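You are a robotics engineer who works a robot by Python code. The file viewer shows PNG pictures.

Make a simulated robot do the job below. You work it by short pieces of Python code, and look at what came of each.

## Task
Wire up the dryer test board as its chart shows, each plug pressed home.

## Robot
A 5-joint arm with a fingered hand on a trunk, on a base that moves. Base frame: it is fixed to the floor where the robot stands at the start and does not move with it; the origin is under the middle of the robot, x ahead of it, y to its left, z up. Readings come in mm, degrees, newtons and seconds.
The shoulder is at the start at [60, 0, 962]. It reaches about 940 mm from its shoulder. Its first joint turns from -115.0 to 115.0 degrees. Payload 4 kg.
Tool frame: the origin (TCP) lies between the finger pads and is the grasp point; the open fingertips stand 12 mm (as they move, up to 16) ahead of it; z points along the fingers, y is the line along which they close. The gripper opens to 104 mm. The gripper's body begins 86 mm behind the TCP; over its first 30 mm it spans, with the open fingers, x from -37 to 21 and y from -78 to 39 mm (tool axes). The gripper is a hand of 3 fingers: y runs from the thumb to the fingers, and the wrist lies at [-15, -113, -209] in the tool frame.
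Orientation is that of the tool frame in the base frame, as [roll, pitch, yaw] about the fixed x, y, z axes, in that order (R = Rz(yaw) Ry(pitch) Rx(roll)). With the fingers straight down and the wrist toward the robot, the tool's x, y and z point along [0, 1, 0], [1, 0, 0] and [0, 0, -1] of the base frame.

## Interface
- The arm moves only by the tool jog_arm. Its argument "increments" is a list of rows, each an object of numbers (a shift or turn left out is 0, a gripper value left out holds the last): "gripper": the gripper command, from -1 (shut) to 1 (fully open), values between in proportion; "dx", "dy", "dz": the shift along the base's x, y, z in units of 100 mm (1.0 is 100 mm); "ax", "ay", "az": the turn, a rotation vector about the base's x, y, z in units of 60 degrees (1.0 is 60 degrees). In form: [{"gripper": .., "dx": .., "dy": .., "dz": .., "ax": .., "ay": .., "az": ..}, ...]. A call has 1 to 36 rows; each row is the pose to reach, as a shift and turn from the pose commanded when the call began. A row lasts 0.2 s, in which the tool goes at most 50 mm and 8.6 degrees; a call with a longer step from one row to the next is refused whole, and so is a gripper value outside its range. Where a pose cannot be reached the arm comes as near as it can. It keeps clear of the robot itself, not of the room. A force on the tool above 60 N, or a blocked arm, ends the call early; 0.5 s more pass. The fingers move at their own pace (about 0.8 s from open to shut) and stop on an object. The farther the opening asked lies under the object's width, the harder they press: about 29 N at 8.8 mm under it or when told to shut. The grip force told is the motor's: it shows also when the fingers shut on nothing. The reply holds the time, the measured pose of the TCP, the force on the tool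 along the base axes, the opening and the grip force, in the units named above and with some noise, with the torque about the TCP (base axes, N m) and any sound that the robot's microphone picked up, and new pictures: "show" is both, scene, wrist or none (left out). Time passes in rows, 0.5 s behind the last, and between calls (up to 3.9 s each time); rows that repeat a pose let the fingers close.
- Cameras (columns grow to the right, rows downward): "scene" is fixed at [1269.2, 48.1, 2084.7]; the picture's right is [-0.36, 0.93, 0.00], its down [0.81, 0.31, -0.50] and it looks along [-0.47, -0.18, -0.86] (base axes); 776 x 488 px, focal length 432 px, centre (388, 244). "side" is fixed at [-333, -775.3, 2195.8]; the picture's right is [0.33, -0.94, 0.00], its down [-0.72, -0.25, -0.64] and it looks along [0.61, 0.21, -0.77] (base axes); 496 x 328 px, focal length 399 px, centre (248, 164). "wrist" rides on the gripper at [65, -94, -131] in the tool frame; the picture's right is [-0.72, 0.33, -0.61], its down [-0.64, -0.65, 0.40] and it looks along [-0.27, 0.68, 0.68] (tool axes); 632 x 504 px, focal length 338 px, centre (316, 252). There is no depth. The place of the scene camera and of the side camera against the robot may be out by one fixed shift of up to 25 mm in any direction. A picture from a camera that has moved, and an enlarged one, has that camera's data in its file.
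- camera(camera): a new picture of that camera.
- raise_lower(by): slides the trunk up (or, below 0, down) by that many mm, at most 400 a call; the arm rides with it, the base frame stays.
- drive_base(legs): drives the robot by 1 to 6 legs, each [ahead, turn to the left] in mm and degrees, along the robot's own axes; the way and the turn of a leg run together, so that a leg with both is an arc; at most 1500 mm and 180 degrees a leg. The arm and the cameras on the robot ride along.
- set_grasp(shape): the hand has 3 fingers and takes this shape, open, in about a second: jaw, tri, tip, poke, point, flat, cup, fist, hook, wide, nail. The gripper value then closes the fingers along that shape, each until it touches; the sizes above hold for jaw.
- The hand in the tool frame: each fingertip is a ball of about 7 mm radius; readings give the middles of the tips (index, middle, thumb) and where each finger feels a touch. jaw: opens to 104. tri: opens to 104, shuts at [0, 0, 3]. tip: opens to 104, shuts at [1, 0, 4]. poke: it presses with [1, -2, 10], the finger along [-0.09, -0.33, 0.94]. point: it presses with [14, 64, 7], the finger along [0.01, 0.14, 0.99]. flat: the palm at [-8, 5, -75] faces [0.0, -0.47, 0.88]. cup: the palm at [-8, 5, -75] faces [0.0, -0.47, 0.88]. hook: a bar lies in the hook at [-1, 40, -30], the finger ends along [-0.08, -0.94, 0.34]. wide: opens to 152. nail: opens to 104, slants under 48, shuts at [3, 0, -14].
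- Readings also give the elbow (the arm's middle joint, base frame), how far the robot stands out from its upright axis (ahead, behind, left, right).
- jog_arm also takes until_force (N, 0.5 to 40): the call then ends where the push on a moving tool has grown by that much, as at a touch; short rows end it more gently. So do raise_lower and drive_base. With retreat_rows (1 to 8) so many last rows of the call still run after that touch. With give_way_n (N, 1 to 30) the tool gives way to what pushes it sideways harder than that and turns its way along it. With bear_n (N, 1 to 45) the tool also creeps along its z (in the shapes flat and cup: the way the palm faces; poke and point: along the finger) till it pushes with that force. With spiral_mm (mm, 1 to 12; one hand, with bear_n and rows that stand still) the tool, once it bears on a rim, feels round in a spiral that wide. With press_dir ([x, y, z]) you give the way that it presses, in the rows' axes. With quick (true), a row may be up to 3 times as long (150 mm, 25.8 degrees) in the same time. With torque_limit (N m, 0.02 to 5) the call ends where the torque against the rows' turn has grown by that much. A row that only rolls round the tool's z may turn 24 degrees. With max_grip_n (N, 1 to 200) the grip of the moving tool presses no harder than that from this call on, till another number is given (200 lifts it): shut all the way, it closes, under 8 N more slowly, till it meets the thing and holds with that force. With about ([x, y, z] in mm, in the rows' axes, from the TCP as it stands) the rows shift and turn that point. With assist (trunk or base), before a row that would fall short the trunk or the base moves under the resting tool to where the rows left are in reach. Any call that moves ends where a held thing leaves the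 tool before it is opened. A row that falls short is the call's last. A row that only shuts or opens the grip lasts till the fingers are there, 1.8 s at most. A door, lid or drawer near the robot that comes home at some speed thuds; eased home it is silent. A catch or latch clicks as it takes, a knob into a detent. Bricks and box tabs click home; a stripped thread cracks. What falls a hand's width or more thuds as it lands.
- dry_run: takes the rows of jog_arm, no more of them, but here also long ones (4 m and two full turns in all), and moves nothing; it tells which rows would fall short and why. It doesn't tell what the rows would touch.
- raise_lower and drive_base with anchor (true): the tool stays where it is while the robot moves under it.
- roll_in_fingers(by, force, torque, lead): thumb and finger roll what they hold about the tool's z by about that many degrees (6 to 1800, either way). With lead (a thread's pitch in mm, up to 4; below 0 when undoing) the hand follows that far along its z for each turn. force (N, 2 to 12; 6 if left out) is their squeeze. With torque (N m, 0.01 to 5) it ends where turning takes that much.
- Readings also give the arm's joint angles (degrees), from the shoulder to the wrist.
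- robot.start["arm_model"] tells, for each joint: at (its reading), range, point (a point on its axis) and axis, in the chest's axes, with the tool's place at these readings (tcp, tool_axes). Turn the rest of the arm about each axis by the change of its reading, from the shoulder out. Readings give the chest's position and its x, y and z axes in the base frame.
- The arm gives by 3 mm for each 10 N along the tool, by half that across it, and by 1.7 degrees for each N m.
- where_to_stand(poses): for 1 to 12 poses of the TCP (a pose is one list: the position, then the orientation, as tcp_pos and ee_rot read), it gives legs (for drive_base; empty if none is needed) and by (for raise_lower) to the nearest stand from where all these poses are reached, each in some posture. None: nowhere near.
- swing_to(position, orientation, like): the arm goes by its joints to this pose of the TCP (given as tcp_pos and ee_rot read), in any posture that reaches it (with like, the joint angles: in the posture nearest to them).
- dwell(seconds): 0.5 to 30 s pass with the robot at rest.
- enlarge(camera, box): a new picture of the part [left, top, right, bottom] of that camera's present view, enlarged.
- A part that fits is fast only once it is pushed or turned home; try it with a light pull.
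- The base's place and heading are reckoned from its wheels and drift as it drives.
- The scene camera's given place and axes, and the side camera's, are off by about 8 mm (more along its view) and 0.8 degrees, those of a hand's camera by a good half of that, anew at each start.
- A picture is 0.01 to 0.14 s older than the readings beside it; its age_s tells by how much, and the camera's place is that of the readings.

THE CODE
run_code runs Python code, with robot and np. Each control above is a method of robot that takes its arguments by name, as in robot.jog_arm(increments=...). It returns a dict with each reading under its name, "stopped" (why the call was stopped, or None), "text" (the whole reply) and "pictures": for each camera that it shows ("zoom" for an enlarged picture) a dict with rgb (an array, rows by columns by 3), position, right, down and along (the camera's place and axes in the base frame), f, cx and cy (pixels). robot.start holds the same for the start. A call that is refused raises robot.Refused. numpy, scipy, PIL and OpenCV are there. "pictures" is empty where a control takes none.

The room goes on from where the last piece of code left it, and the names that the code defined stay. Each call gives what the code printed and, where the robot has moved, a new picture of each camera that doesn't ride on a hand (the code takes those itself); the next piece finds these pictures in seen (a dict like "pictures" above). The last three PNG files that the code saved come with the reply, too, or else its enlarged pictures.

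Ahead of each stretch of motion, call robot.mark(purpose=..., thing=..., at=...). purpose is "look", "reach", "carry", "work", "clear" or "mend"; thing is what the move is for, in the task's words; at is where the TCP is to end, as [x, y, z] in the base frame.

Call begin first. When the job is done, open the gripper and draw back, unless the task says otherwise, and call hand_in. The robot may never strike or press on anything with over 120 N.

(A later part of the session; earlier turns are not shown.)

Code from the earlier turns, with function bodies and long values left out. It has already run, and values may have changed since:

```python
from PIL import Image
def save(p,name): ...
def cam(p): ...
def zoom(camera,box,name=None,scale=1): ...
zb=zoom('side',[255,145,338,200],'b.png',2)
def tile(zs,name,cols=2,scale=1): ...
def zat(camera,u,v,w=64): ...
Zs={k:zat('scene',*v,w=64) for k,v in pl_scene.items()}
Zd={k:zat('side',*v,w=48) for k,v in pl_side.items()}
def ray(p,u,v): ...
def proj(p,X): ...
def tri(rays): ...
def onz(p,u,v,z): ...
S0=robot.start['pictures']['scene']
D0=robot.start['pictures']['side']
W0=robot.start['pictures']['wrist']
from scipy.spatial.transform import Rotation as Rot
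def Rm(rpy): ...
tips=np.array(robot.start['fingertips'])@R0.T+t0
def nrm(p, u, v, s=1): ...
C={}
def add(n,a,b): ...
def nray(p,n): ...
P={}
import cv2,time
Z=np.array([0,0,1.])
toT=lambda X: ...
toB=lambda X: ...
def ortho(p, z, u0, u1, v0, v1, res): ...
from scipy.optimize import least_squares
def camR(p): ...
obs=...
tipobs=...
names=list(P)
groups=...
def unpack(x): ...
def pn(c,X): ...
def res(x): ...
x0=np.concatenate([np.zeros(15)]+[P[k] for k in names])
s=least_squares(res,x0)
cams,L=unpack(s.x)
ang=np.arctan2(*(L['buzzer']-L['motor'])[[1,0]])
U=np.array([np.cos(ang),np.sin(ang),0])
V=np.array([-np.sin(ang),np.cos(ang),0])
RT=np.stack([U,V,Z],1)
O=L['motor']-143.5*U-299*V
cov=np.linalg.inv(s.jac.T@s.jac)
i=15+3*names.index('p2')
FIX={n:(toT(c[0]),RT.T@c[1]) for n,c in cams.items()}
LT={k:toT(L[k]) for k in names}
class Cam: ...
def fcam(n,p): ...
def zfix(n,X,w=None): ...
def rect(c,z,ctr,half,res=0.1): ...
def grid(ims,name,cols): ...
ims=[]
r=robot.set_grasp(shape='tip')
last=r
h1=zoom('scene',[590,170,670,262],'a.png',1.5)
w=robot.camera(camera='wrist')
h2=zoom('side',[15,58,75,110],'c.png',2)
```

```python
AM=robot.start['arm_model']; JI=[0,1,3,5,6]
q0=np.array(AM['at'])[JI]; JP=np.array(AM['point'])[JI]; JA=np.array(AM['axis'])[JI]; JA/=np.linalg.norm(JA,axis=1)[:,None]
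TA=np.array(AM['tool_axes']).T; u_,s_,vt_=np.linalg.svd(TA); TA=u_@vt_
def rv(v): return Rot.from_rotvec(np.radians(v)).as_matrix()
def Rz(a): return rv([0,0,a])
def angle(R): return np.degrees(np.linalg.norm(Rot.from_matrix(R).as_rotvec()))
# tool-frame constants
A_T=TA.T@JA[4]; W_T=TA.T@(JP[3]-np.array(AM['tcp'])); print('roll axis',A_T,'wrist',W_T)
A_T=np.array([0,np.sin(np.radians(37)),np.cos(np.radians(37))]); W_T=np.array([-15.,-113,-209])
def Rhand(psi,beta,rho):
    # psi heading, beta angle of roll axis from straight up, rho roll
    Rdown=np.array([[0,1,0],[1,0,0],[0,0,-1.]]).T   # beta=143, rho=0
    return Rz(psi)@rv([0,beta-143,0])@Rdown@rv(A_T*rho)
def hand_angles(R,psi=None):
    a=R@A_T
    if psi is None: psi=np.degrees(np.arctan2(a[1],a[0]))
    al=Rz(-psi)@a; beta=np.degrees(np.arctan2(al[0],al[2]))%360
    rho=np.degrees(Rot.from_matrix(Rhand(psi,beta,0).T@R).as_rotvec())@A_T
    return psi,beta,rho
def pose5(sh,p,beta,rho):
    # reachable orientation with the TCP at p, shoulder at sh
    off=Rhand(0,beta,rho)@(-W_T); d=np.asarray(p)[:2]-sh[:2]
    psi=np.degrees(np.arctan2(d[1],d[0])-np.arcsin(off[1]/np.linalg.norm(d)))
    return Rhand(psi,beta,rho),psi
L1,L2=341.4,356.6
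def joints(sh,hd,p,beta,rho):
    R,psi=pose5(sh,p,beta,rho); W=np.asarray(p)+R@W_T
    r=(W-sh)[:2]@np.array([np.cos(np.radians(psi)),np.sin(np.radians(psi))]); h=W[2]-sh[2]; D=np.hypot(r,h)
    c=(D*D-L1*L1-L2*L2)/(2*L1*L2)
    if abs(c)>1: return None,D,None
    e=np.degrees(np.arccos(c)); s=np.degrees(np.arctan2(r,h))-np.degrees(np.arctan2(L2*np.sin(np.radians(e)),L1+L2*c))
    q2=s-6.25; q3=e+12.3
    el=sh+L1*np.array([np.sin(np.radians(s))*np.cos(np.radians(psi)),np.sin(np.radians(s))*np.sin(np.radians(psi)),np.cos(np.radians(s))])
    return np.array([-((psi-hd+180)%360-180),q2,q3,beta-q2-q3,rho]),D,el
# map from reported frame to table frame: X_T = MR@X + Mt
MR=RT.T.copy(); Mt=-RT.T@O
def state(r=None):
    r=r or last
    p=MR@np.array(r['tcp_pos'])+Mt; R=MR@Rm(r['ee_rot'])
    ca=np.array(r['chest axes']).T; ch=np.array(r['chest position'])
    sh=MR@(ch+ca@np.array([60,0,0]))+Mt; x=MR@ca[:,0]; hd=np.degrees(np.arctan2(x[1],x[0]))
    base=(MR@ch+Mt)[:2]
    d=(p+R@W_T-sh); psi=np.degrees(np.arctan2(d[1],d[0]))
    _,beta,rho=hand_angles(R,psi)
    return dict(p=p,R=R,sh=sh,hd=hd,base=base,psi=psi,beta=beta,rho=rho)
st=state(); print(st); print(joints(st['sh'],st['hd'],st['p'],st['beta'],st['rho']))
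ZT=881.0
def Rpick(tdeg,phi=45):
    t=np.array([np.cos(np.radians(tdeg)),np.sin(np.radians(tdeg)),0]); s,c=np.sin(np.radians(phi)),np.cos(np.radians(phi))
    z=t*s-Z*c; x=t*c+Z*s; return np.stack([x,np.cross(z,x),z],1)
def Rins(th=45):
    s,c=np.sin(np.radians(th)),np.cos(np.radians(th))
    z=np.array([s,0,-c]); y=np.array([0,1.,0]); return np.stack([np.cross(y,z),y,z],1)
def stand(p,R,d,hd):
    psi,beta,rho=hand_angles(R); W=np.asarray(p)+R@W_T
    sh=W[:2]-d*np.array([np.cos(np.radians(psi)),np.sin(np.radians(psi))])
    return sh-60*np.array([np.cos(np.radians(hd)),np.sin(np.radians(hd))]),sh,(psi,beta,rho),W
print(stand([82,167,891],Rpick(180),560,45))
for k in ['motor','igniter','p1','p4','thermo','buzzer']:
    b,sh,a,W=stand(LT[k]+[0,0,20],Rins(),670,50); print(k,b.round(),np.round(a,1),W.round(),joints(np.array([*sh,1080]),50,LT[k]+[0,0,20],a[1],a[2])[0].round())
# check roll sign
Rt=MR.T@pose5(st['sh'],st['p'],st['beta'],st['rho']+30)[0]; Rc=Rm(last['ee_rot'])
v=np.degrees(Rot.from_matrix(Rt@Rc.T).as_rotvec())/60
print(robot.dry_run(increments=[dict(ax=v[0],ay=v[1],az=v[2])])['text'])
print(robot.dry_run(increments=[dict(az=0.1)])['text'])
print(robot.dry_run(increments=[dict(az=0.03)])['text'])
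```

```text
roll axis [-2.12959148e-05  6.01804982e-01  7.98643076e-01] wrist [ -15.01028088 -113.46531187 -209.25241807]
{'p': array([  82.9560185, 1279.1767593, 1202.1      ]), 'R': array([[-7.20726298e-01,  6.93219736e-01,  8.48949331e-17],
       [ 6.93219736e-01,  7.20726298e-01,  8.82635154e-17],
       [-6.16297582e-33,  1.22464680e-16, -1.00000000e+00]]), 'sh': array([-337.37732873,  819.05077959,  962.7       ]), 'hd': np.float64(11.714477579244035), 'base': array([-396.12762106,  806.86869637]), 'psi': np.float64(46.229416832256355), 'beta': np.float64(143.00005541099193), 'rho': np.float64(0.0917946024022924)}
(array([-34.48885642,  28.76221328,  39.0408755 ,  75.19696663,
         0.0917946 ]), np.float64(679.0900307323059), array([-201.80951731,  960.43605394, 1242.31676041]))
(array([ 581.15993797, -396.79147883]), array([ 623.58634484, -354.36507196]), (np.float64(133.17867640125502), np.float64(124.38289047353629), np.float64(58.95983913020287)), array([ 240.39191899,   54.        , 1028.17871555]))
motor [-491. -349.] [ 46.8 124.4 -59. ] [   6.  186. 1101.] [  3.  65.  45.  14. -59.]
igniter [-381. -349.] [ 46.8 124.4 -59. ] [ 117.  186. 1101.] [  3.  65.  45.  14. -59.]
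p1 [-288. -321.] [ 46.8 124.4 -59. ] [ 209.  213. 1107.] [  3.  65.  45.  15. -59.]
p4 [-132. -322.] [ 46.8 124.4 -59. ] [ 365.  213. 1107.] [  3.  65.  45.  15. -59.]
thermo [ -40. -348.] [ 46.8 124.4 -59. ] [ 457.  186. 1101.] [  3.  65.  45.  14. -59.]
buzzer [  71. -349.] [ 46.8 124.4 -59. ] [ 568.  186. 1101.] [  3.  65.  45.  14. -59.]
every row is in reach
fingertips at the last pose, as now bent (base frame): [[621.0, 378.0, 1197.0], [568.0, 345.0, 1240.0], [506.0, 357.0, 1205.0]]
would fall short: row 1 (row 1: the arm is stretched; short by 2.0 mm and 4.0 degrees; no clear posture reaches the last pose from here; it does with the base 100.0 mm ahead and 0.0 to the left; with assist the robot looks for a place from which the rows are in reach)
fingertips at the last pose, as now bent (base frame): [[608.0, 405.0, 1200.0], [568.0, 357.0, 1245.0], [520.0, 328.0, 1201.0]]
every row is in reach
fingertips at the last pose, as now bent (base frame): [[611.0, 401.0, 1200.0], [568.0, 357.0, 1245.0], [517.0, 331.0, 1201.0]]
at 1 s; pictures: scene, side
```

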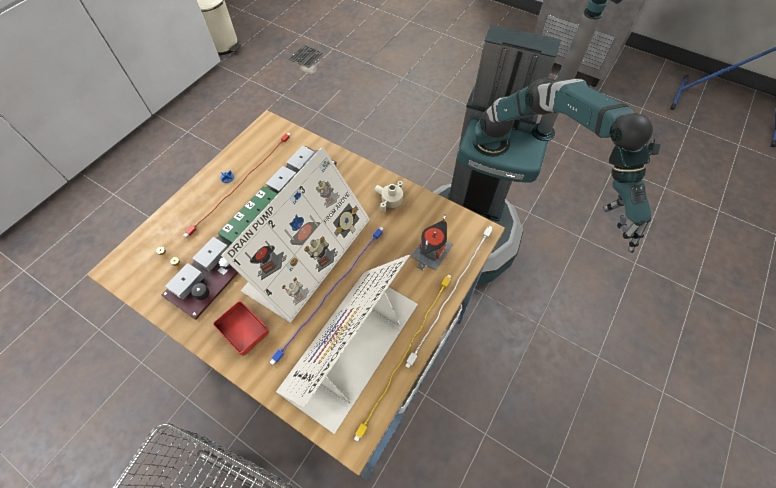

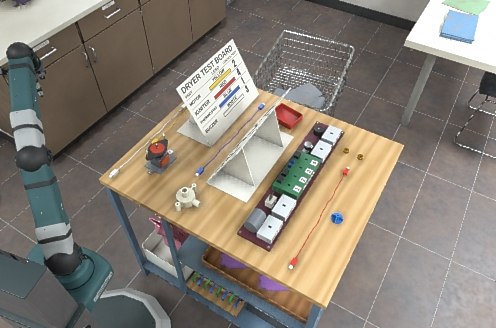

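```python
LOG=[]
def do(name,**kw):
    global last
    r=getattr(robot,name)(**kw); last=r; LOG.append((name,kw,{k:v for k,v in r.items() if k!='pictures'}))
    return r
def simlegs(b,hd,legs,n=20):
    b=np.array(b,float); pts=[]
    for a,t in legs:
        for i in range(n):
            h=np.radians(hd+t/n/2); b=b+a/n*np.array([np.cos(h),np.sin(h)]); hd+=t/n; pts.append([*b,hd])
    return np.array(pts)
def tdist(pts):
    du=np.maximum(np.maximum(-pts[:,0],pts[:,0]-848),0); dv=np.maximum(np.maximum(-pts[:,1],pts[:,1]-1024),0); return np.hypot(du,dv)
def mark(purpose,thing,pT):
    robot.mark(purpose=purpose,thing=thing,at=[float(round(a,1)) for a in MR.T@(np.asarray(pT,float)-Mt)])
def RpickB(tdeg,phi=45):
    R=Rpick(tdeg,phi); return R@np.diag([-1,-1,1.])
b,sh,a,W=stand([560,165,891],RpickB(0),620,0); print(b,sh,a,W)
st=state()
def mk(x): return [[0,x[0]],[x[1],0],[x[2],-(st['hd']+x[0])]]
f=lambda x:[*(simlegs(st['base'],st['hd'],mk(x))[-1,:2]-b),(x[2]-690)*0.3]
x=least_squares(f,[-107,750,690]).x; legs=[[float(round(a,1)) for a in l] for l in mk(x)]; print(legs)
pts=simlegs(st['base'],st['hd'],legs); print(pts[[19,39,59]].round(),tdist(pts)[20:].round())
mark('reach','red lead plug',[560,165,891])
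r=do('raise_lower',by=100); print(r['stopped'])
r=do('drive_base',legs=legs); print(r['text']); print(state())
```

```text
[ -61.42968703 -400.11847252] [  -1.42968703 -400.11847252] (np.float64(46.821323598745), np.float64(124.38289047353629), np.float64(-58.959839130202866)) [ 422.82128445   52.         1049.39191899]
[[0.0, -107.5], [756.4, 0.0], [690.0, 95.8]]
[[-396.  807.  -96.]
 [-472.   54.  -96.]
 [ -62. -400.    0.]] [400. 404. 408. 411. 415. 419. 423. 427. 430. 434. 438. 442. 446. 450.
 453. 457. 461. 465. 469. 472. 474. 474. 472. 471. 468. 466. 463. 460.
 457. 453. 449. 445. 440. 435. 431. 426. 421. 415. 410. 405.]
None
time: 15.1
tcp_pos: [667.5, -1053.7, 1303.3]
ee_rot: [-179.9, -0.1, 108.1]
wrist_force: [-0.2, -0.1, -0.3]
moment: [-0.01, 0.0, 0.01]
grip_width: 103.9
finger_force: 0.0
shape: tip
fingertips: [[0.4, 58.4, 1.9], [-8.8, -4.0, -46.7], [-0.1, -60.2, 2.3]]
joint angles: [-34.6, 29.1, 0.0, 38.1, 0.0, 75.8, 0.2]
elbow: [268.2, -1201.2, 1340.7]
trunk travel left (down, up): [-575.0, 415.0]
robot x, y, heading: [19.0, -1247.6, -16.2]
stands out: [624.0, 286.0, 411.0, 326.0]
chest position: [21.4, -1246.4, 1061.7]
chest axes: [[0.9594, -0.2822, -0.0003], [0.2822, 0.9594, -0.0004], [0.0004, 0.0003, 1.0]]
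cut short: leg 3
{'p': array([ 471.43096953,  -89.96648464, 1303.3       ]), 'R': array([[-4.97192456e-01,  8.67637014e-01, -2.38208054e-03],
       [ 8.67638528e-01,  4.97195099e-01,  6.46548716e-04],
       [ 1.74532837e-03, -1.74532571e-03, -9.99996954e-01]]), 'sh': array([ -62.28415673, -414.7254148 , 1061.682     ]), 'hd': np.float64(-4.676356054856285), 'base': array([-122.08697107, -409.83357295]), 'psi': np.float64(29.93190579939084), 'beta': np.float64(143.0998848127557), 'rho': np.float64(0.1539475333138357)}
at 15 s; pictures: scene, side
```

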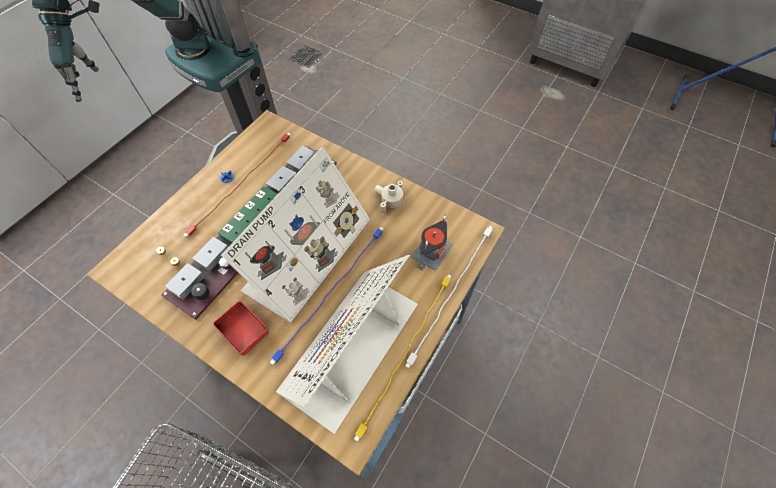

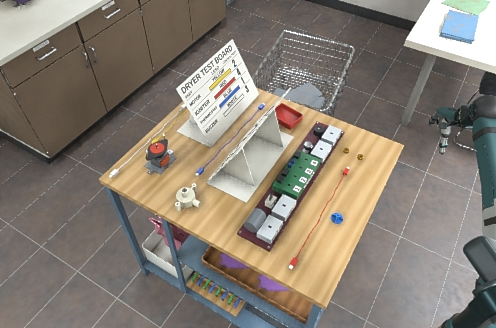

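```python
print(r['stopped'], [k for k in r])
def tipsT(r=None):
    r=r or last; s=state(r); return np.array(r['fingertips'])@s['R'].T+s['p']
tp=tipsT()
c1=zfix('scene',tp[[0,2]].mean(0),110); c2=zfix('side',tp[[0,2]].mean(0),60)
def annot(c,pts=None,segs=None,scale=1.0,col=(0,255,0)):
    im=cv2.resize(c.rgb,None,fx=scale,fy=scale,interpolation=cv2.INTER_CUBIC).copy()
    if pts is not None:
        for p in np.atleast_2d(c.proj(pts)):
            if np.all(np.abs(p)<1e4): cv2.drawMarker(im,tuple(int(round(a)) for a in p*scale-.5),col,cv2.MARKER_CROSS,9,1)
    if segs is not None:
        for a,b in segs:
            pa,pb=c.proj(a)*scale-.5,c.proj(b)*scale-.5
            if np.all(np.abs([pa,pb])<1e4): cv2.line(im,tuple(int(round(x*16)) for x in pa),tuple(int(round(x*16)) for x in pb),col,1,cv2.LINE_AA,4)
    return im
grid([annot(c1,tp),annot(c2,tp,scale=1.5)],'a.png',2); print(c1.proj(tp),c2.proj(tp)*1.5)
w=robot.camera(camera='wrist')['pictures']['wrist']; print(cam(w))
def wcam_nom(p): return Cam(MR@p['position']+Mt,MR@camR(p),p)
cw=wcam_nom(w); Image.fromarray(annot(cw,np.array([LT[k] for k in LT if k not in('tableNL',)]),scale=2)).save('b.png')
zz=zoom('scene',[150,0,330,180],'c.png',1.5)
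```

```text
None ['stopped', 'text', 'time', 'tcp_pos', 'ee_rot', 'wrist_force', 'moment', 'grip_width', 'finger_force', 'shape', 'fingertips', 'joint angles', 'elbow', 'trunk travel left (down, up)', 'robot x, y, heading', 'stands out', 'chest position', 'chest axes', 'cut short', 'pictures']
[[323.54575145 349.00504838]
 [284.9490116  125.08823099]
 [446.8460246  139.22653326]] [[299.02039066  80.41523613]
 [483.68101421 117.57318559]
 [438.0800983  426.49198041]]
{'position': array([  557.1, -1021.2,  1434.2]), 'right': array([ 0.5337, -0.5835,  0.6122]), 'down': array([-0.4218, -0.811 , -0.4054]), 'along': array([ 0.733 , -0.0419, -0.6789]), 'f': 337.9, 'cx': 316.0, 'cy': 252.0, 'age_s': 0.02}
at 15 s; pictures: a.png, b.png, c.png
```

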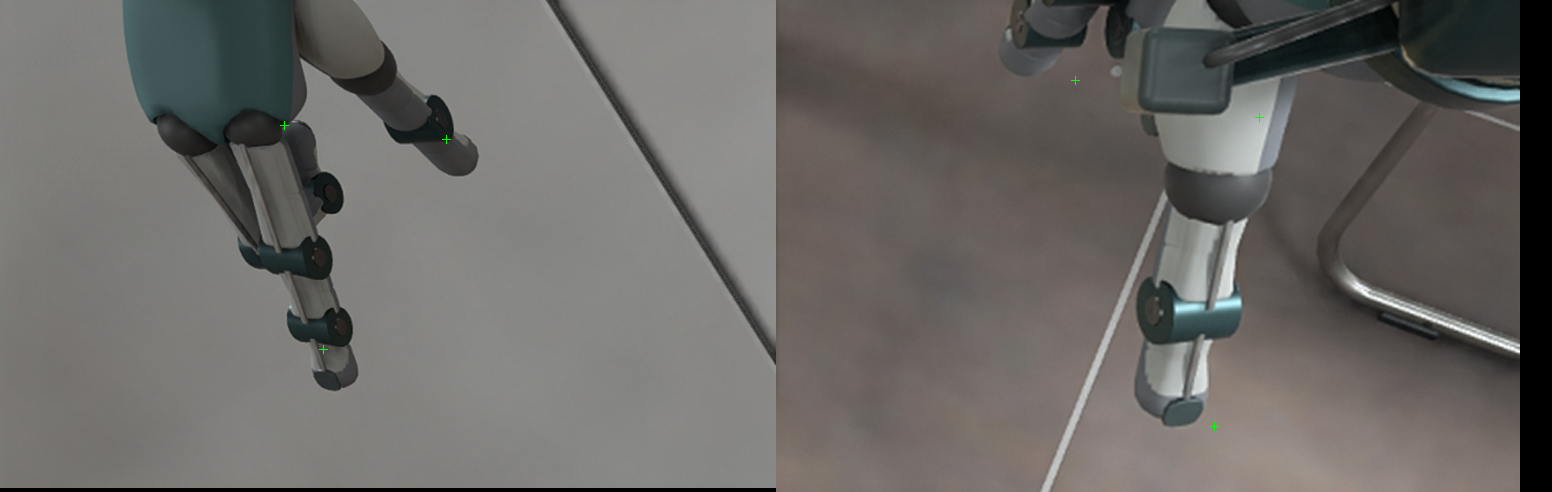

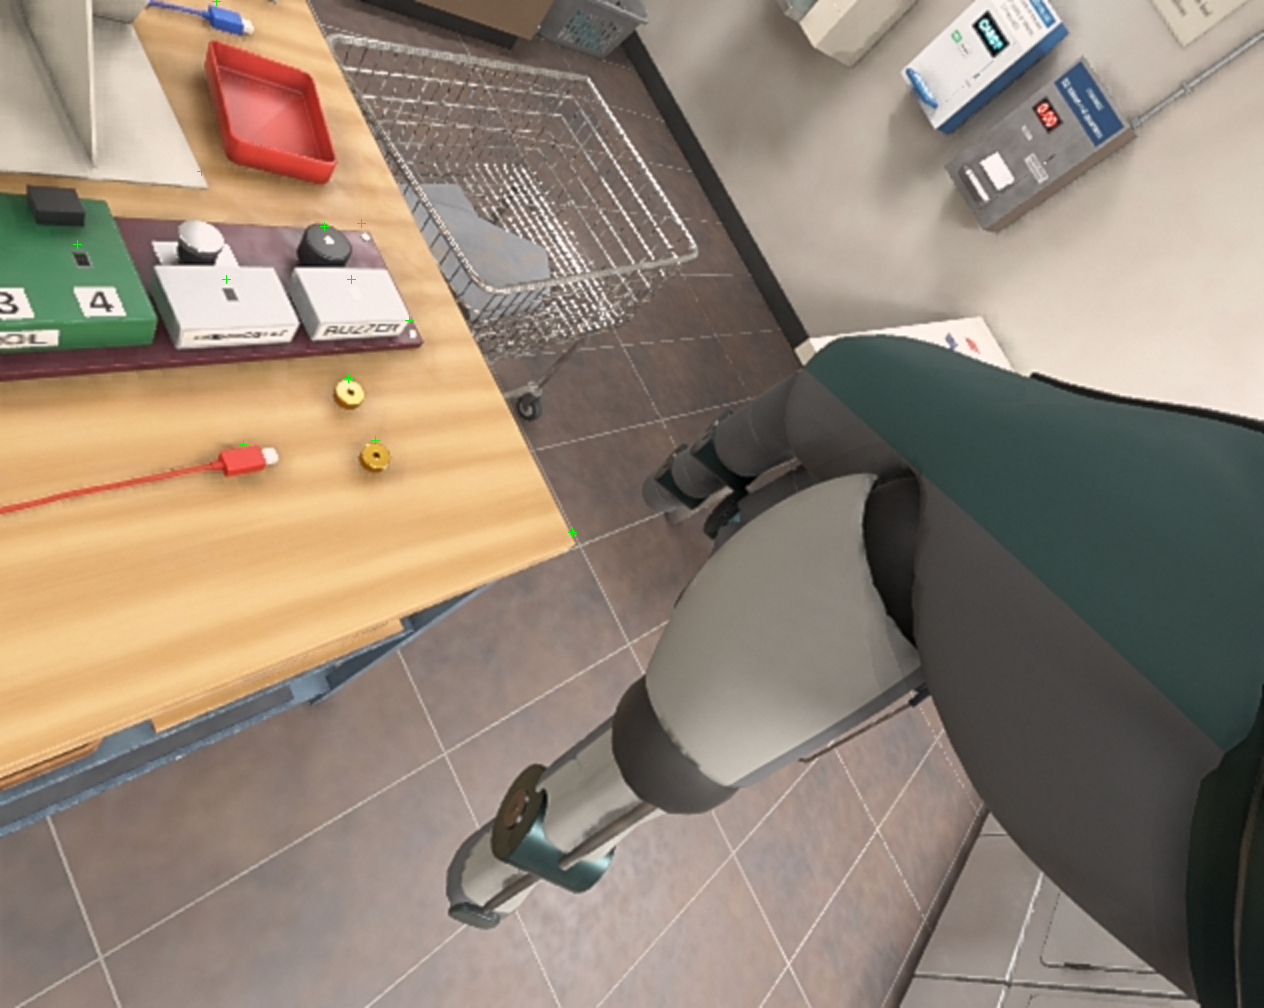

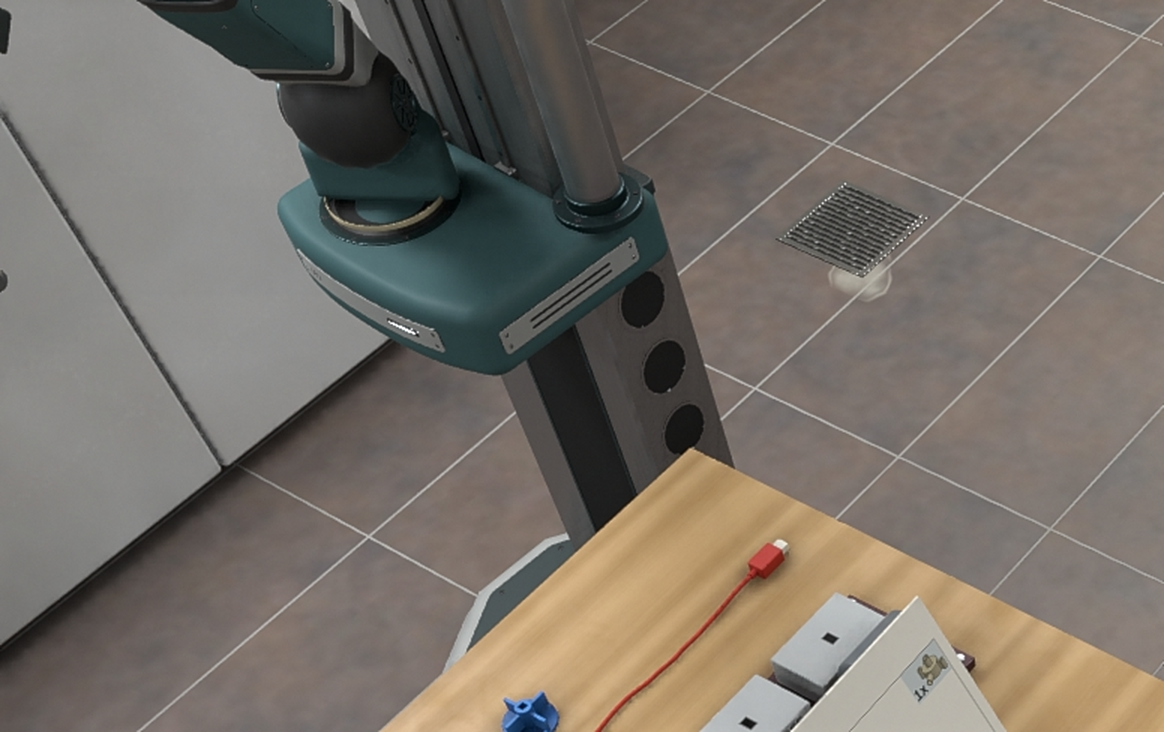

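```python
def cam_in_tool(p,r):
    R=Rm(r['ee_rot']); return R.T@(p['position']-np.array(r['tcp_pos'])),R.T@camR(p)
a1=cam_in_tool(W0,robot.start); a2=cam_in_tool(w,last); print(a1[0],a2[0],angle(a1[1].T@a2[1]))
WP0=(a1[0]+a2[0])/2; WR0=Rot.from_matrix([a1[1],a2[1]]).mean().as_matrix()
WP=WP0.copy(); WR=WR0.copy()
def toolpose(p):
    # reported tool pose from a wrist picture
    R=camR(p)@WR0.T; return p['position']-R@WP0,R
def wcam(p):
    t,R=toolpose(p); return Cam(MR@(t+R@WP)+Mt,MR@R@WR,p)
def wfull(): return robot.camera(camera='wrist')['pictures']['wrist']
def wzoom(X,w=105,full=None):
    c=wcam(full or wfull()); u,v=c.proj(X); p=zat('wrist',u,v,w); c=wcam(p); c.p=p; return c
def dark_center(c,X,half=16,res=0.1,show=None):
    im=rect(c,X[2],X,half,res); g=cv2.GaussianBlur(im.astype(np.float32).max(2),(0,0),2)
    n=g.shape[0]; k=np.ones((50,80),np.float32)/4000; m=cv2.filter2D(g,-1,k)
    ring=cv2.filter2D(g,-1,np.ones((120,160),np.float32)/19200)
    i,j=np.unravel_index(np.argmin(m-0.7*ring),m.shape); lo=m[i,j]
    hi=np.percentile(g[max(0,i-60):i+60,max(0,j-80):j+80],75)
    nl,lab,stt,cen=cv2.connectedComponentsWithStats((g<(lo+hi)/2).astype(np.uint8))
    l=lab[i,j]; area=stt[l,4]*res*res; cj,ci=cen[l]
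    Y=np.array([X[0]+half-ci*res,X[1]+half-cj*res,X[2]])
    if show is not None:
        cv2.drawMarker(im,(int(cj),int(ci)),(0,255,0),cv2.MARKER_CROSS,20,1); show.append(im)
    return Y,area,(stt[l,3]*res,stt[l,2]*res)
def npix(c,X):
    Y=(np.asarray(X)-c.pos)@c.R; return Y[:2]/Y[2]
PORTS=['motor','igniter','p1','p2','p3','p4','thermo','buzzer']
OBS=[] # dicts
for c_,k,n,w_ in obs:
    if k not in PORTS: OBS.append(dict(cam=c_,lm=k,n=n,s=3e-4/w_))
sh_=[]
for k in PORTS:
    for n in ['scene','side']:
        c=zfix(n,LT[k]); Y,ar,sz=dark_center(c,LT[k],show=sh_); print(k,n,(Y-LT[k]).round(2),round(ar),np.round(sz,1))
        OBS.append(dict(cam=n,lm=k,n=npix(c,Y),s=1e-4))
tp0=(np.array(robot.start['tcp_pos']),Rm(robot.start['ee_rot']))
for c_,i,n in tipobs: OBS.append(dict(cam=c_,tool=np.array(robot.start['fingertips'][i]),pose=tp0,stand=0,n=n,s=1.0e-3))
tp1=(np.array(last['tcp_pos']),Rm(last['ee_rot']))
def pxn(c,u,v,s=1): return np.array([(u/s-c.cx)/c.f,(v/s-c.cy)/c.f])
for c_,c,i,uv,s_ in [('scene',c1,0,(337,368),1),('scene',c1,2,(457,155),1),('side',c2,0,(1028-776,48),1.5),('side',c2,2,(1165-776,392),1.5)]:
    OBS.append(dict(cam=c_,tool=np.array(last['fingertips'][i]),pose=tp1,stand=1,n=pxn(c,*uv,s_),s=1.0e-3))
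wz=[wzoom(X,140,w) for X in (LT['p4']+[30,0,0],LT['buzzer']+[0,10,0],LT['nut1']+[-40,20,0])]
grid([c.rgb for c in wz],'a.png',2)
s=state(); wt=[wzoom(tp[i],105,w) for i in (0,2)]
grid([annot(c,tp) for c in wt],'b.png',2); print([c.proj(tp).round() for c in wt])
```

```text
[  64.27984279  -92.81633375 -132.3       ] [  65.4188033   -95.06807291 -130.62029585] 0.08896077065771149
motor scene [0.38 0.03 0.  ] 105 [ 8.5 12.5]
motor side [-0.3   0.04  0.  ] 102 [ 8.5 12.4]
igniter scene [0.42 0.01 0.  ] 103 [ 8.5 12.5]
igniter side [-0.08  0.05  0.  ] 103 [ 8.5 12.4]
p1 scene [-0.02 -0.08  0.  ] 94 [ 8. 12.]
p1 side [-0.3  -0.01  0.  ] 92 [ 7.9 11.9]
p2 scene [0.02 0.19 0.  ] 95 [ 8. 12.]
p2 side [-0.24  0.14  0.  ] 91 [ 7.9 11.9]
p3 scene [0.06 0.16 0.  ] 95 [ 8.1 12. ]
p3 side [-0.16  0.08  0.  ] 91 [ 7.9 11.9]
p4 scene [0.13 0.17 0.  ] 95 [ 8. 12.]
p4 side [0.09 0.1  0.  ] 91 [ 7.9 11.9]
thermo scene [0.17 0.16 0.  ] 104 [ 8.5 12.4]
thermo side [-0.14 -0.33  0.  ] 103 [ 8.6 12.4]
buzzer scene [0.16 0.23 0.  ] 104 [ 8.4 12.5]
buzzer side [-0.12 -0.35  0.  ] 103 [ 8.5 12.4]
[array([[ 315.,  252.],
       [ 628.,  621.],
       [-190., 1428.]]), array([[ 819., -921.],
       [1131., -553.],
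       [ 316.,  251.]])]
at 15 s; pictures: a.png, b.png
```

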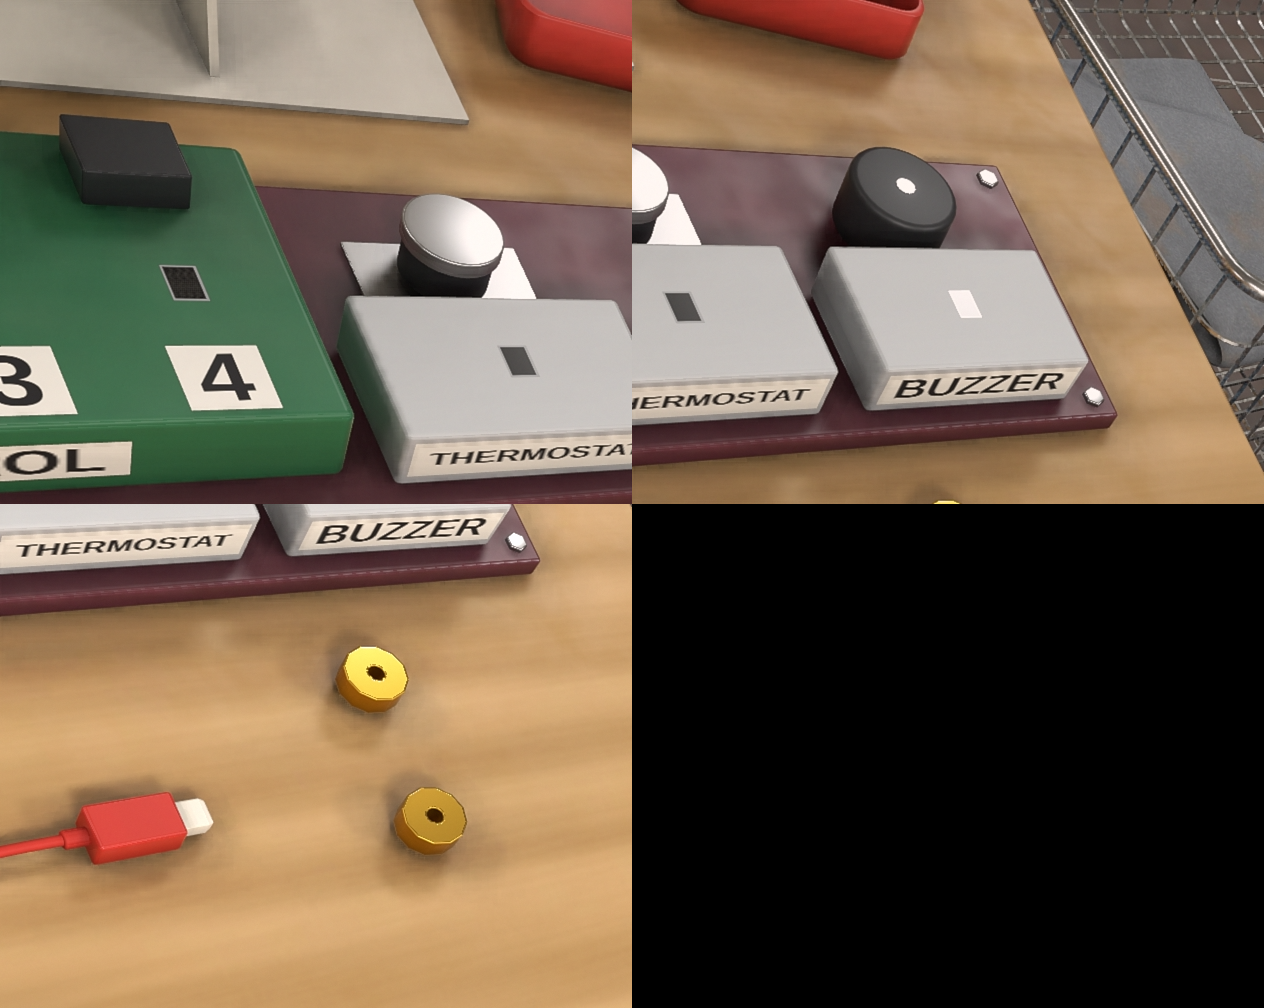

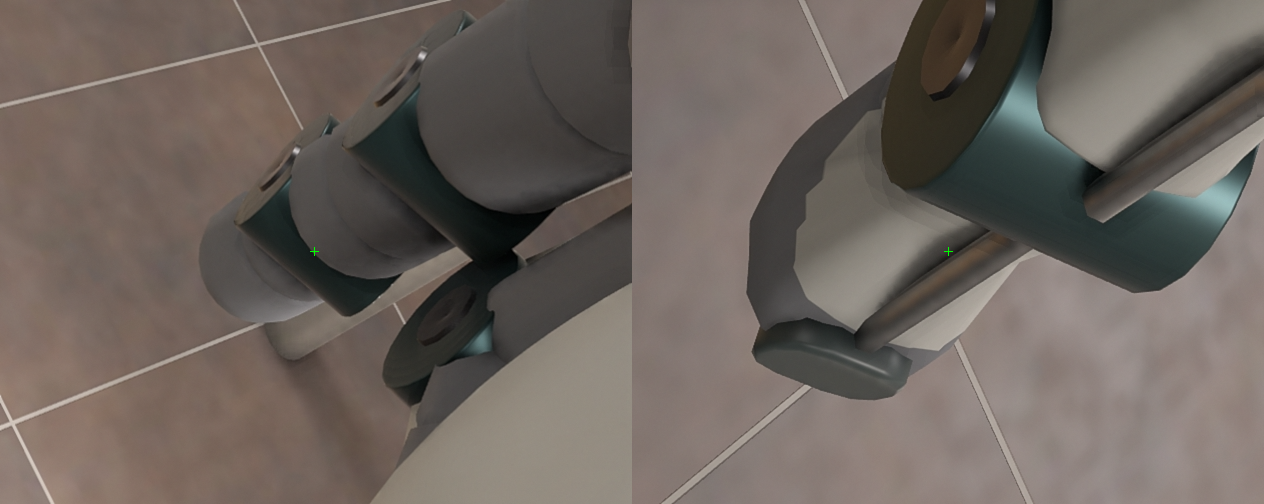

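```python
for i in range(3):
    rr=robot.camera(camera='wrist'); p=rr['pictures']['wrist']; print(p['position'],p['along'],p['right'])
print(rr['text'], rr['taken'])
print(last['tcp_pos'],last['ee_rot'])
def addw(c,lm,u,v,stand,s=4e-4,sc=1):
    OBS.append(dict(cam='wrist',lm=lm,pose=toolpose(c.p),stand=stand,n=pxn(c,u,v,sc),s=s))
addw(wz[0],'p4',184.5,283,1); addw(wz[0],'thermo',518.5,361,1)
addw(wz[1],'buzzer',965.5-632,304,1); addw(wz[1],'buzz_top',906-632,186,1); addw(wz[1],'screwFL',988-632,177,1,8e-4); addw(wz[1],'screwFR',1094-632,396,1,8e-4)
addw(wz[2],'nut2',376.5,672.5-504,1); addw(wz[2],'nut1',435.5,815.5-504,1); addw(wz[2],'red_far',132,819-504,1,1.5e-3)
addw(wz[0],'pumpchart_backF',468,120,1,1e-3)
OBS.append(dict(cam='wrist',tool=np.array(last['fingertips'][0]),n=pxn(wt[0],263,260),s=3e-3))
OBS.append(dict(cam='wrist',tool=np.array(last['fingertips'][2]),n=pxn(wt[1],858-632,255),s=6e-3))
STANDS={0:np.zeros(6),1:np.zeros(6)}
CAMX=np.concatenate([s_x:=np.zeros(15),np.zeros(6)])
def standM(x):
    # correction in the table frame, about a point near the board
    c=np.array([400,200,900.]); R=rv(x[3:6]); return R@RT.T, R@(-RT.T@O-c)+c+x[:3]
def BA(verbose=True,free_lm=True):
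    global CAMX,LT,FIX,WP,WR
    lm=[k for k in LT if any(o.get('lm')==k for o in OBS)]; sk=list(STANDS)
    def un(x):
        cm={}
        for i,(n,p) in enumerate((('scene',S0),('side',D0))):
            cm[n]=(toT(p['position']+x[6*i:6*i+3]+x[12:15]),RT.T@rv(x[6*i+3:6*i+6])@camR(p))
        wp=WP0+x[15:18]; wr=rv(x[18:21])@WR0
        S={k:x[21+6*i:27+6*i] for i,k in enumerate(sk)}
        Lm=dict(zip(lm,x[21+6*len(sk):].reshape(-1,3))); return cm,wp,wr,S,Lm
    def res(x,split=False):
        cm,wp,wr,S,Lm=un(x); Ms={k:standM(v) for k,v in S.items()}; r=[]
        for o in OBS:
            if 'pose' in o:
                A,b=Ms[o['stand']]; t=A@o['pose'][0]+b; R=A@o['pose'][1]
            if o['cam']=='wrist':
                e=pn((wp,wr),o['tool']) if 'tool' in o else pn((t+R@wp,R@wr),Lm[o['lm']])
            else: e=pn(cm[o['cam']],t+R@o['tool'] if 'tool' in o else Lm[o['lm']])
            r.append((e-o['n'])/o['s'])
        if split: return r
        r=list(np.concatenate(r))
        for g,sg in zip(groups,(.15,.15,.5,.7,3,2)):
            z=np.array([Lm[k][2] for k in g if k in Lm]); r+=list((z-z.mean())/sg)
        r+=list(x[0:3]/7)+list(x[6:9]/7)+list(x[3:6]/.5)+list(x[9:12]/.5)+list(x[12:15]/12)+list(x[15:18]/4)+list(x[18:21]/.4)
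        for k in sk: r+=list(S[k]/np.array([40,40,.7,.05,.05,2.]))
        r+=list((Lm['motor'][:2]-[143.5,299])/.05)+[(Lm['buzzer'][1]-299)/.05]
        r+=list(S[0][[0,1,5]]/[15,15,.6])
        for k,z,sg in ZPRI: r.append((Lm[k][2]-z)/sg)
        return np.array(r)
    x0=np.concatenate([CAMX]+[STANDS[k] for k in sk]+[LT[k] for k in lm])
    s=least_squares(res,x0,loss='soft_l1',f_scale=2.)
    cm,WP,WR,S,Lm=un(s.x); CAMX=s.x[:21]; FIX=cm; LT.update(Lm); STANDS.update(S)
    sd=np.sqrt(np.diag(np.linalg.pinv(s.jac.T@s.jac)))
    if verbose:
        print('cost',round(s.cost,1),'cams',CAMX[:15].round(2),'\nwrist',CAMX[15:].round(2),'sd',sd[15:21].round(2))
        for i,k in enumerate(sk[-3:]): print('stand',k,S[k].round(2))
        for o,e in zip(OBS,res(s.x,True)):
            if np.abs(e).max()>2.5: print('  big',o['cam'],o.get('lm','tip'),o.get('stand'),e.round(1))
        print({k:LT[k].round(1).tolist() for k in PORTS+['red_far']})
ZPRI=[]
def use(k):
    global MR,Mt,CUR; CUR=k; MR,Mt=standM(STANDS[k])
t_=time.time(); BA(); use(1); print(time.time()-t_); print(state())
cS=fcam('side',zb)
for nme,top,bot in [('relay1',(313,421),(311,460)),('relay2',(371,342),(368,381)),('relay3',(519,132),(516,170))]:
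    B_=cS.onz(bot[0]/2,bot[1]/2,LT['p1'][2]); o,d=cS.ray(top[0]/2,top[1]/2); tt=(B_[:2]-o[:2])@d[:2]/(d[:2]@d[:2]); print(nme,B_.round(1),(o+d*tt).round(1))
```

```text
[  557.1 -1021.2  1434.2] [ 0.733  -0.0419 -0.6789] [ 0.5337 -0.5835  0.6122]
[  557.1 -1021.2  1434.2] [ 0.733  -0.0419 -0.6789] [ 0.5337 -0.5835  0.6122]
[  557.1 -1021.2  1434.2] [ 0.733  -0.0419 -0.6789] [ 0.5337 -0.5835  0.6122]
taken 
[667.5, -1053.7, 1303.3] [-179.9, -0.1, 108.1]
cost 16.1 cams [  0.12   0.27   3.88  -0.19  -0.19  -0.1    1.63  -0.52  -8.01  -0.31
  -0.46   0.12   5.23  -0.73 -10.27] 
wrist [-2.96  0.75 -3.45  0.09 -0.1  -0.16] sd [1.01 0.77 0.99 0.11 0.13 0.28]
stand 0 [-1.73 -1.51  0.04  0.    0.   -0.09]
stand 1 [ 5.600e-01  1.253e+01 -1.000e-02 -0.000e+00  0.000e+00  6.300e-01]
{'motor': [143.5, 299.0, 922.5], 'igniter': [253.7, 299.1, 922.5], 'p1': [345.8, 326.0, 928.5], 'p2': [397.8, 326.0, 928.4], 'p3': [449.9, 326.0, 928.5], 'p4': [502.0, 326.0, 928.5], 'thermo': [594.0, 299.0, 922.6], 'buzzer': [704.2, 299.0, 922.5], 'red_far': [562.0, 166.2, 893.4]}
9.084936618804932
{'p': array([ 475.19637478,  -76.62664558, 1303.29652174]), 'R': array([[-5.06724869e-01,  8.62104443e-01, -2.41576322e-03],
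       [ 8.62106057e-01,  5.06727518e-01,  6.06926801e-04],
       [ 1.74736799e-03, -1.77509920e-03, -9.99996898e-01]]), 'sh': array([ -54.91346274, -407.25139976, 1061.69708315]), 'hd': np.float64(-4.0448594221932375), 'base': array([-114.76655958, -403.01897012]), 'psi': np.float64(30.563296720299295), 'beta': np.float64(143.1015904704449), 'rho': np.float64(0.15393504224026786)}
relay1 [335.6 356.5 928.5] [335.2 357.3 949.2]
relay2 [375.  356.  928.5] [374.8 356.6 949.1]
relay3 [485.3 355.6 928.5] [484.9 356.6 948.2]
at 15 s; pictures: none, as the robot has not moved
```

```python
from scipy.interpolate import CubicSpline, PchipInterpolator
from scipy.ndimage import map_coordinates
# plug model: X to the tip, Y width, Z thickness; origin at body centre
BL,BW,BT=30.,18.,12.; TL,TW,TT=11.,11.,7.
def box_edges(lo,hi):
    E=[];lo=np.array(lo,float);hi=np.array(hi,float)
    for ax in range(3):
        o=[i for i in range(3) if i!=ax]
        for s0 in (0,1):
            for s1 in (0,1):
                a=lo.copy();a[o[0]]=(lo,hi)[s0][o[0]];a[o[1]]=(lo,hi)[s1][o[1]];b=a.copy();b[ax]=hi[ax]
                n0=np.zeros(3);n0[o[0]]=2*s0-1;n1=np.zeros(3);n1[o[1]]=2*s1-1;E.append((a,b,n0,n1))
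    return E
BODY=([-BL/2,-BW/2,-BT/2],[BL/2,BW/2,BT/2]); TIP=([BL/2,-TW/2,-TT/2],[BL/2+TL,TW/2,TT/2])
def plug_segs(c,p,R):
    o=R.T@(c.pos-p); S=[]
    for bx in (BODY,TIP):
        for a,b,n0,n1 in box_edges(*bx):
            if (o-a)@n0>0 or (o-a)@n1>0: S.append((p+R@a,p+R@b))
    return S
def hitbox(o,X,bx):
    d=X-o; lo,hi=np.array(bx[0])+.3,np.array(bx[1])-.3
    with np.errstate(all='ignore'): t0=(lo-o)/d;t1=(hi-o)/d
    tn=np.minimum(t0,t1).max();tf=np.maximum(t0,t1).min(); return tn<tf and tn<1
def plug_samples(c,p,R,occl=None):
    o=R.T@(c.pos-p); out=[]
    for bi,bx in enumerate((BODY,TIP)):
        for a,b,n0,n1 in box_edges(*bx):
            v0,v1=(o-a)@n0>0,(o-a)@n1>0
            if v0==v1: continue
            if bi==1 and (n0[0]<0 or n1[0]<0): continue
            Ln=np.linalg.norm(b-a); e=(b-a)/Ln; vd=a-o; m=np.cross(e,vd); m/=np.linalg.norm(m)
            if m@(n0+n1)<0: m=-m
            if bi==0: rr=0.9; a2=a-(n0+n1)*rr+m*rr
            elif n0[0]>0 or n1[0]>0:
                ns=n1 if n0[0]>0 else n0; cands=[a-ns*1.2,a-np.array([1.6,0,0])]; a2=max(cands,key=lambda q:q@m)
            else: a2=a
            for s in np.arange(2.,Ln-1.9,1.):
                X=a2+e*s
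                if hitbox(o,X,(TIP,BODY)[bi]): continue
                if bi==0 and hitbox(o,X,([-60,-4,-4],[-15,4,4])): continue
                if bi==0 and hitbox(X+(X-o),X,([-60,-4,-4],[-15,4,4])): continue
                if occl is not None and occl(c,p+R@X): continue
                out.append((X,e,m,bi))
    return out
def fit_plug(cs,p,R,mode='free',occl=None,rng=(2.5,1.5,.8,.6),prior=(3,3,3,6,6,6)):
    p0,R0_=p.copy(),R.copy()
    for it,rg in enumerate(rng):
        D=[]
        for c in cs:
            lab=cv2.GaussianBlur(cv2.cvtColor(c.rgb,cv2.COLOR_RGB2LAB).astype(np.float32),(0,0),1.0)
            for X,e,m,bi in plug_samples(c,p,R,occl):
                x=c.proj(p+R@X); n=c.proj(p+R@(X+m))-x; te=c.proj(p+R@(X+e))-x; te/=np.linalg.norm(te)
                n=n-(n@te)*te; k=np.linalg.norm(n); n/=k
                ts=np.arange(-rg*k-1,rg*k+1.01,.5); q=x[None]+ts[:,None]*n
                if q.min()<3 or q[:,0].max()>c.rgb.shape[1]-3 or q[:,1].max()>c.rgb.shape[0]-3: continue
                prof=np.stack([np.mean([map_coordinates(lab[...,ch],[(q[:,1]+o_*te[1]-.5),(q[:,0]+o_*te[0]-.5)],order=1) for o_ in(-1.5,0,1.5)],0) for ch in range(3)],1)
                g=np.linalg.norm(np.gradient(prof,axis=0)*[.6,1.5,1.5],axis=1); j=int(np.argmax(g[1:-1]))+1
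                if g[j]<0.8 or j<=1 or j>=len(g)-2: continue
                dd=g[j-1]-2*g[j]+g[j+1]; off=0.5*(g[j-1]-g[j+1])/dd if dd<0 else 0
                D.append((c,X,n,x+(ts[j]+.5*off)*n,k))
        def mk(x):
            if mode=='flat': return p0+np.array([x[0],x[1],x[2]]),rv([x[3]*.1,x[4]*.1,x[5]])@R0_
            return p0+x[:3],rv(x[3:])@R0_
        def rs(x):
            pp,RR=mk(x); return np.array([(c.proj(pp+RR@X)-y)@n/k/.2 for c,X,n,y,k in D]+list(x/np.array(prior,float)*3))
        s=least_squares(rs,np.zeros(6) if it==0 else s.x,loss='cauchy'); p,R=mk(s.x)
    e=np.abs(s.fun[:-6])*.2
    return p,R,(len(D),float(np.median(e).round(2)),float((e<.4).mean().round(2)))
def yawof(R): return np.degrees(np.arctan2(R[1,0],R[0,0]))
pc=LT['red_far']-[0,0,6]
cs=[zfix('scene',pc),zfix('side',pc),wzoom(pc)]
pp,RP,q=fit_plug(cs,pc,Rz(0),'flat'); print(pp,yawof(RP),q)
grid([annot(c,segs=plug_segs(c,pp,RP)) for c in cs],'a.png',2)
PIN=np.array([0.3,0,3.5])
def gval(wd): return wd/52-1
def make_rows(wps,step=40.,rot=7.,grip=None,ease=True,hold=0,s0=None,nmin=2):
    s0=s0 or state(); K=np.array([[*s0['p'],s0['beta'],s0['rho']]]+[[*w_[0],w_[1],w_[2]] for w_ in wps],float)
    dk=np.diff(K,axis=0); seg=np.maximum(np.linalg.norm(dk[:,:3],axis=1)/step,np.linalg.norm(dk[:,3:],axis=1)/rot)+1e-6
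    sk=np.concatenate([[0],np.cumsum(seg)]); F=PchipInterpolator(sk,K) if len(K)>2 else (lambda s:K[0]+np.outer(np.atleast_1d(s)/sk[-1],dk[0]))
    ss=np.linspace(0,sk[-1],300); Q=F(ss); Rs=[pose5(s0['sh'],k[:3],k[3],k[4])[0] for k in Q]
    c=np.concatenate([[0],np.cumsum([max(np.linalg.norm(Q[i+1,:3]-Q[i,:3])/step,angle(Rs[i+1]@Rs[i].T)/rot)+1e-9 for i in range(299)])])
    n=max(nmin,int(np.ceil(c[-1]+(2 if ease else 0))))
    while True:
        v=np.ones(n)
        if ease and n>=4: v[[0,-1]]=.3; v[[1,-2]]=.7
        if c[-1]/v.sum()<=1.0001: break
        n+=1
    Q=F(np.interp(np.cumsum(v)/v.sum()*c[-1],c,ss)); R00=pose5(s0['sh'],s0['p'],s0['beta'],s0['rho'])[0]; rows=[]
    for i,k in enumerate(Q):
        R=pose5(s0['sh'],k[:3],k[3],k[4])[0]; d=MR.T@(k[:3]-s0['p'])/100; a=MR.T@np.degrees(Rot.from_matrix(R@R00.T).as_rotvec())/60
        row=dict(zip(['dx','dy','dz','ax','ay','az'],[float(round(x,5)) for x in [*d,*a]]))
        if grip is not None: row['gripper']=float(grip(i/(n-1)) if callable(grip) else grip)
        rows.append(row)
    return rows+[dict(rows[-1]) for _ in range(hold)],Q
def solve_pick(pp,RP,case,back=7.,hz=7.5,sh=None):
    # orientation with the closing line across the plug; the slant follows from the stand
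    sh=state()['sh'] if sh is None else sh; t=yawof(RP); pin=pp-RP[:,0]*back; pin[2]=ZT+hz
    def f(x):
        R=(RpickB if case=='B' else Rpick)(t,x[0]); p=pin-R@PIN; return Rot.from_matrix(pose5(sh,p,x[1],x[2])[0]@R.T).as_rotvec()
    s=least_squares(f,[45,124,-59 if case=='B' else 59]); R=(RpickB if case=='B' else Rpick)(t,s.x[0])
    return pin-R@PIN,R,s.x,np.degrees(np.linalg.norm(s.fun))
ZT=pp[2]-6
pg,Rg,xg,e=solve_pick(pp,RP,'B'); st=state(); print(ZT,pg,xg,e,joints(st['sh'],st['hd'],pg,xg[1],xg[2]))
rows,Q=make_rows([(pg+[-15,-10,130],xg[1]+3,xg[2]+8),(pg+[-5,0,40],xg[1],xg[2])],grip=gval(34)); print(len(rows))
print(robot.dry_run(increments=rows)['text'])
```

```text
[562.75070582 165.98243442 887.71367962] 0.3676046293298987 (299, 0.09, 0.96)
881.7136796224 [553.27408269 165.92163241 891.70450036] [ 49.74035369 121.07235811 -62.99442657] 2.016732995520594e-09 (array([-49.05095549,  63.90450657,  55.15324012,   2.01461142,
       -62.99442657]), np.float64(649.7822868782789), array([ 172.13187899, -180.15773928, 1177.59722194]))
15
every row is in reach
fingertips at the last pose, as now bent (base frame): [[803.0, -777.0, 930.0], [759.0, -831.0, 969.0], [779.0, -892.0, 930.0]]
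at 15 s; pictures: scene, side, a.png
```

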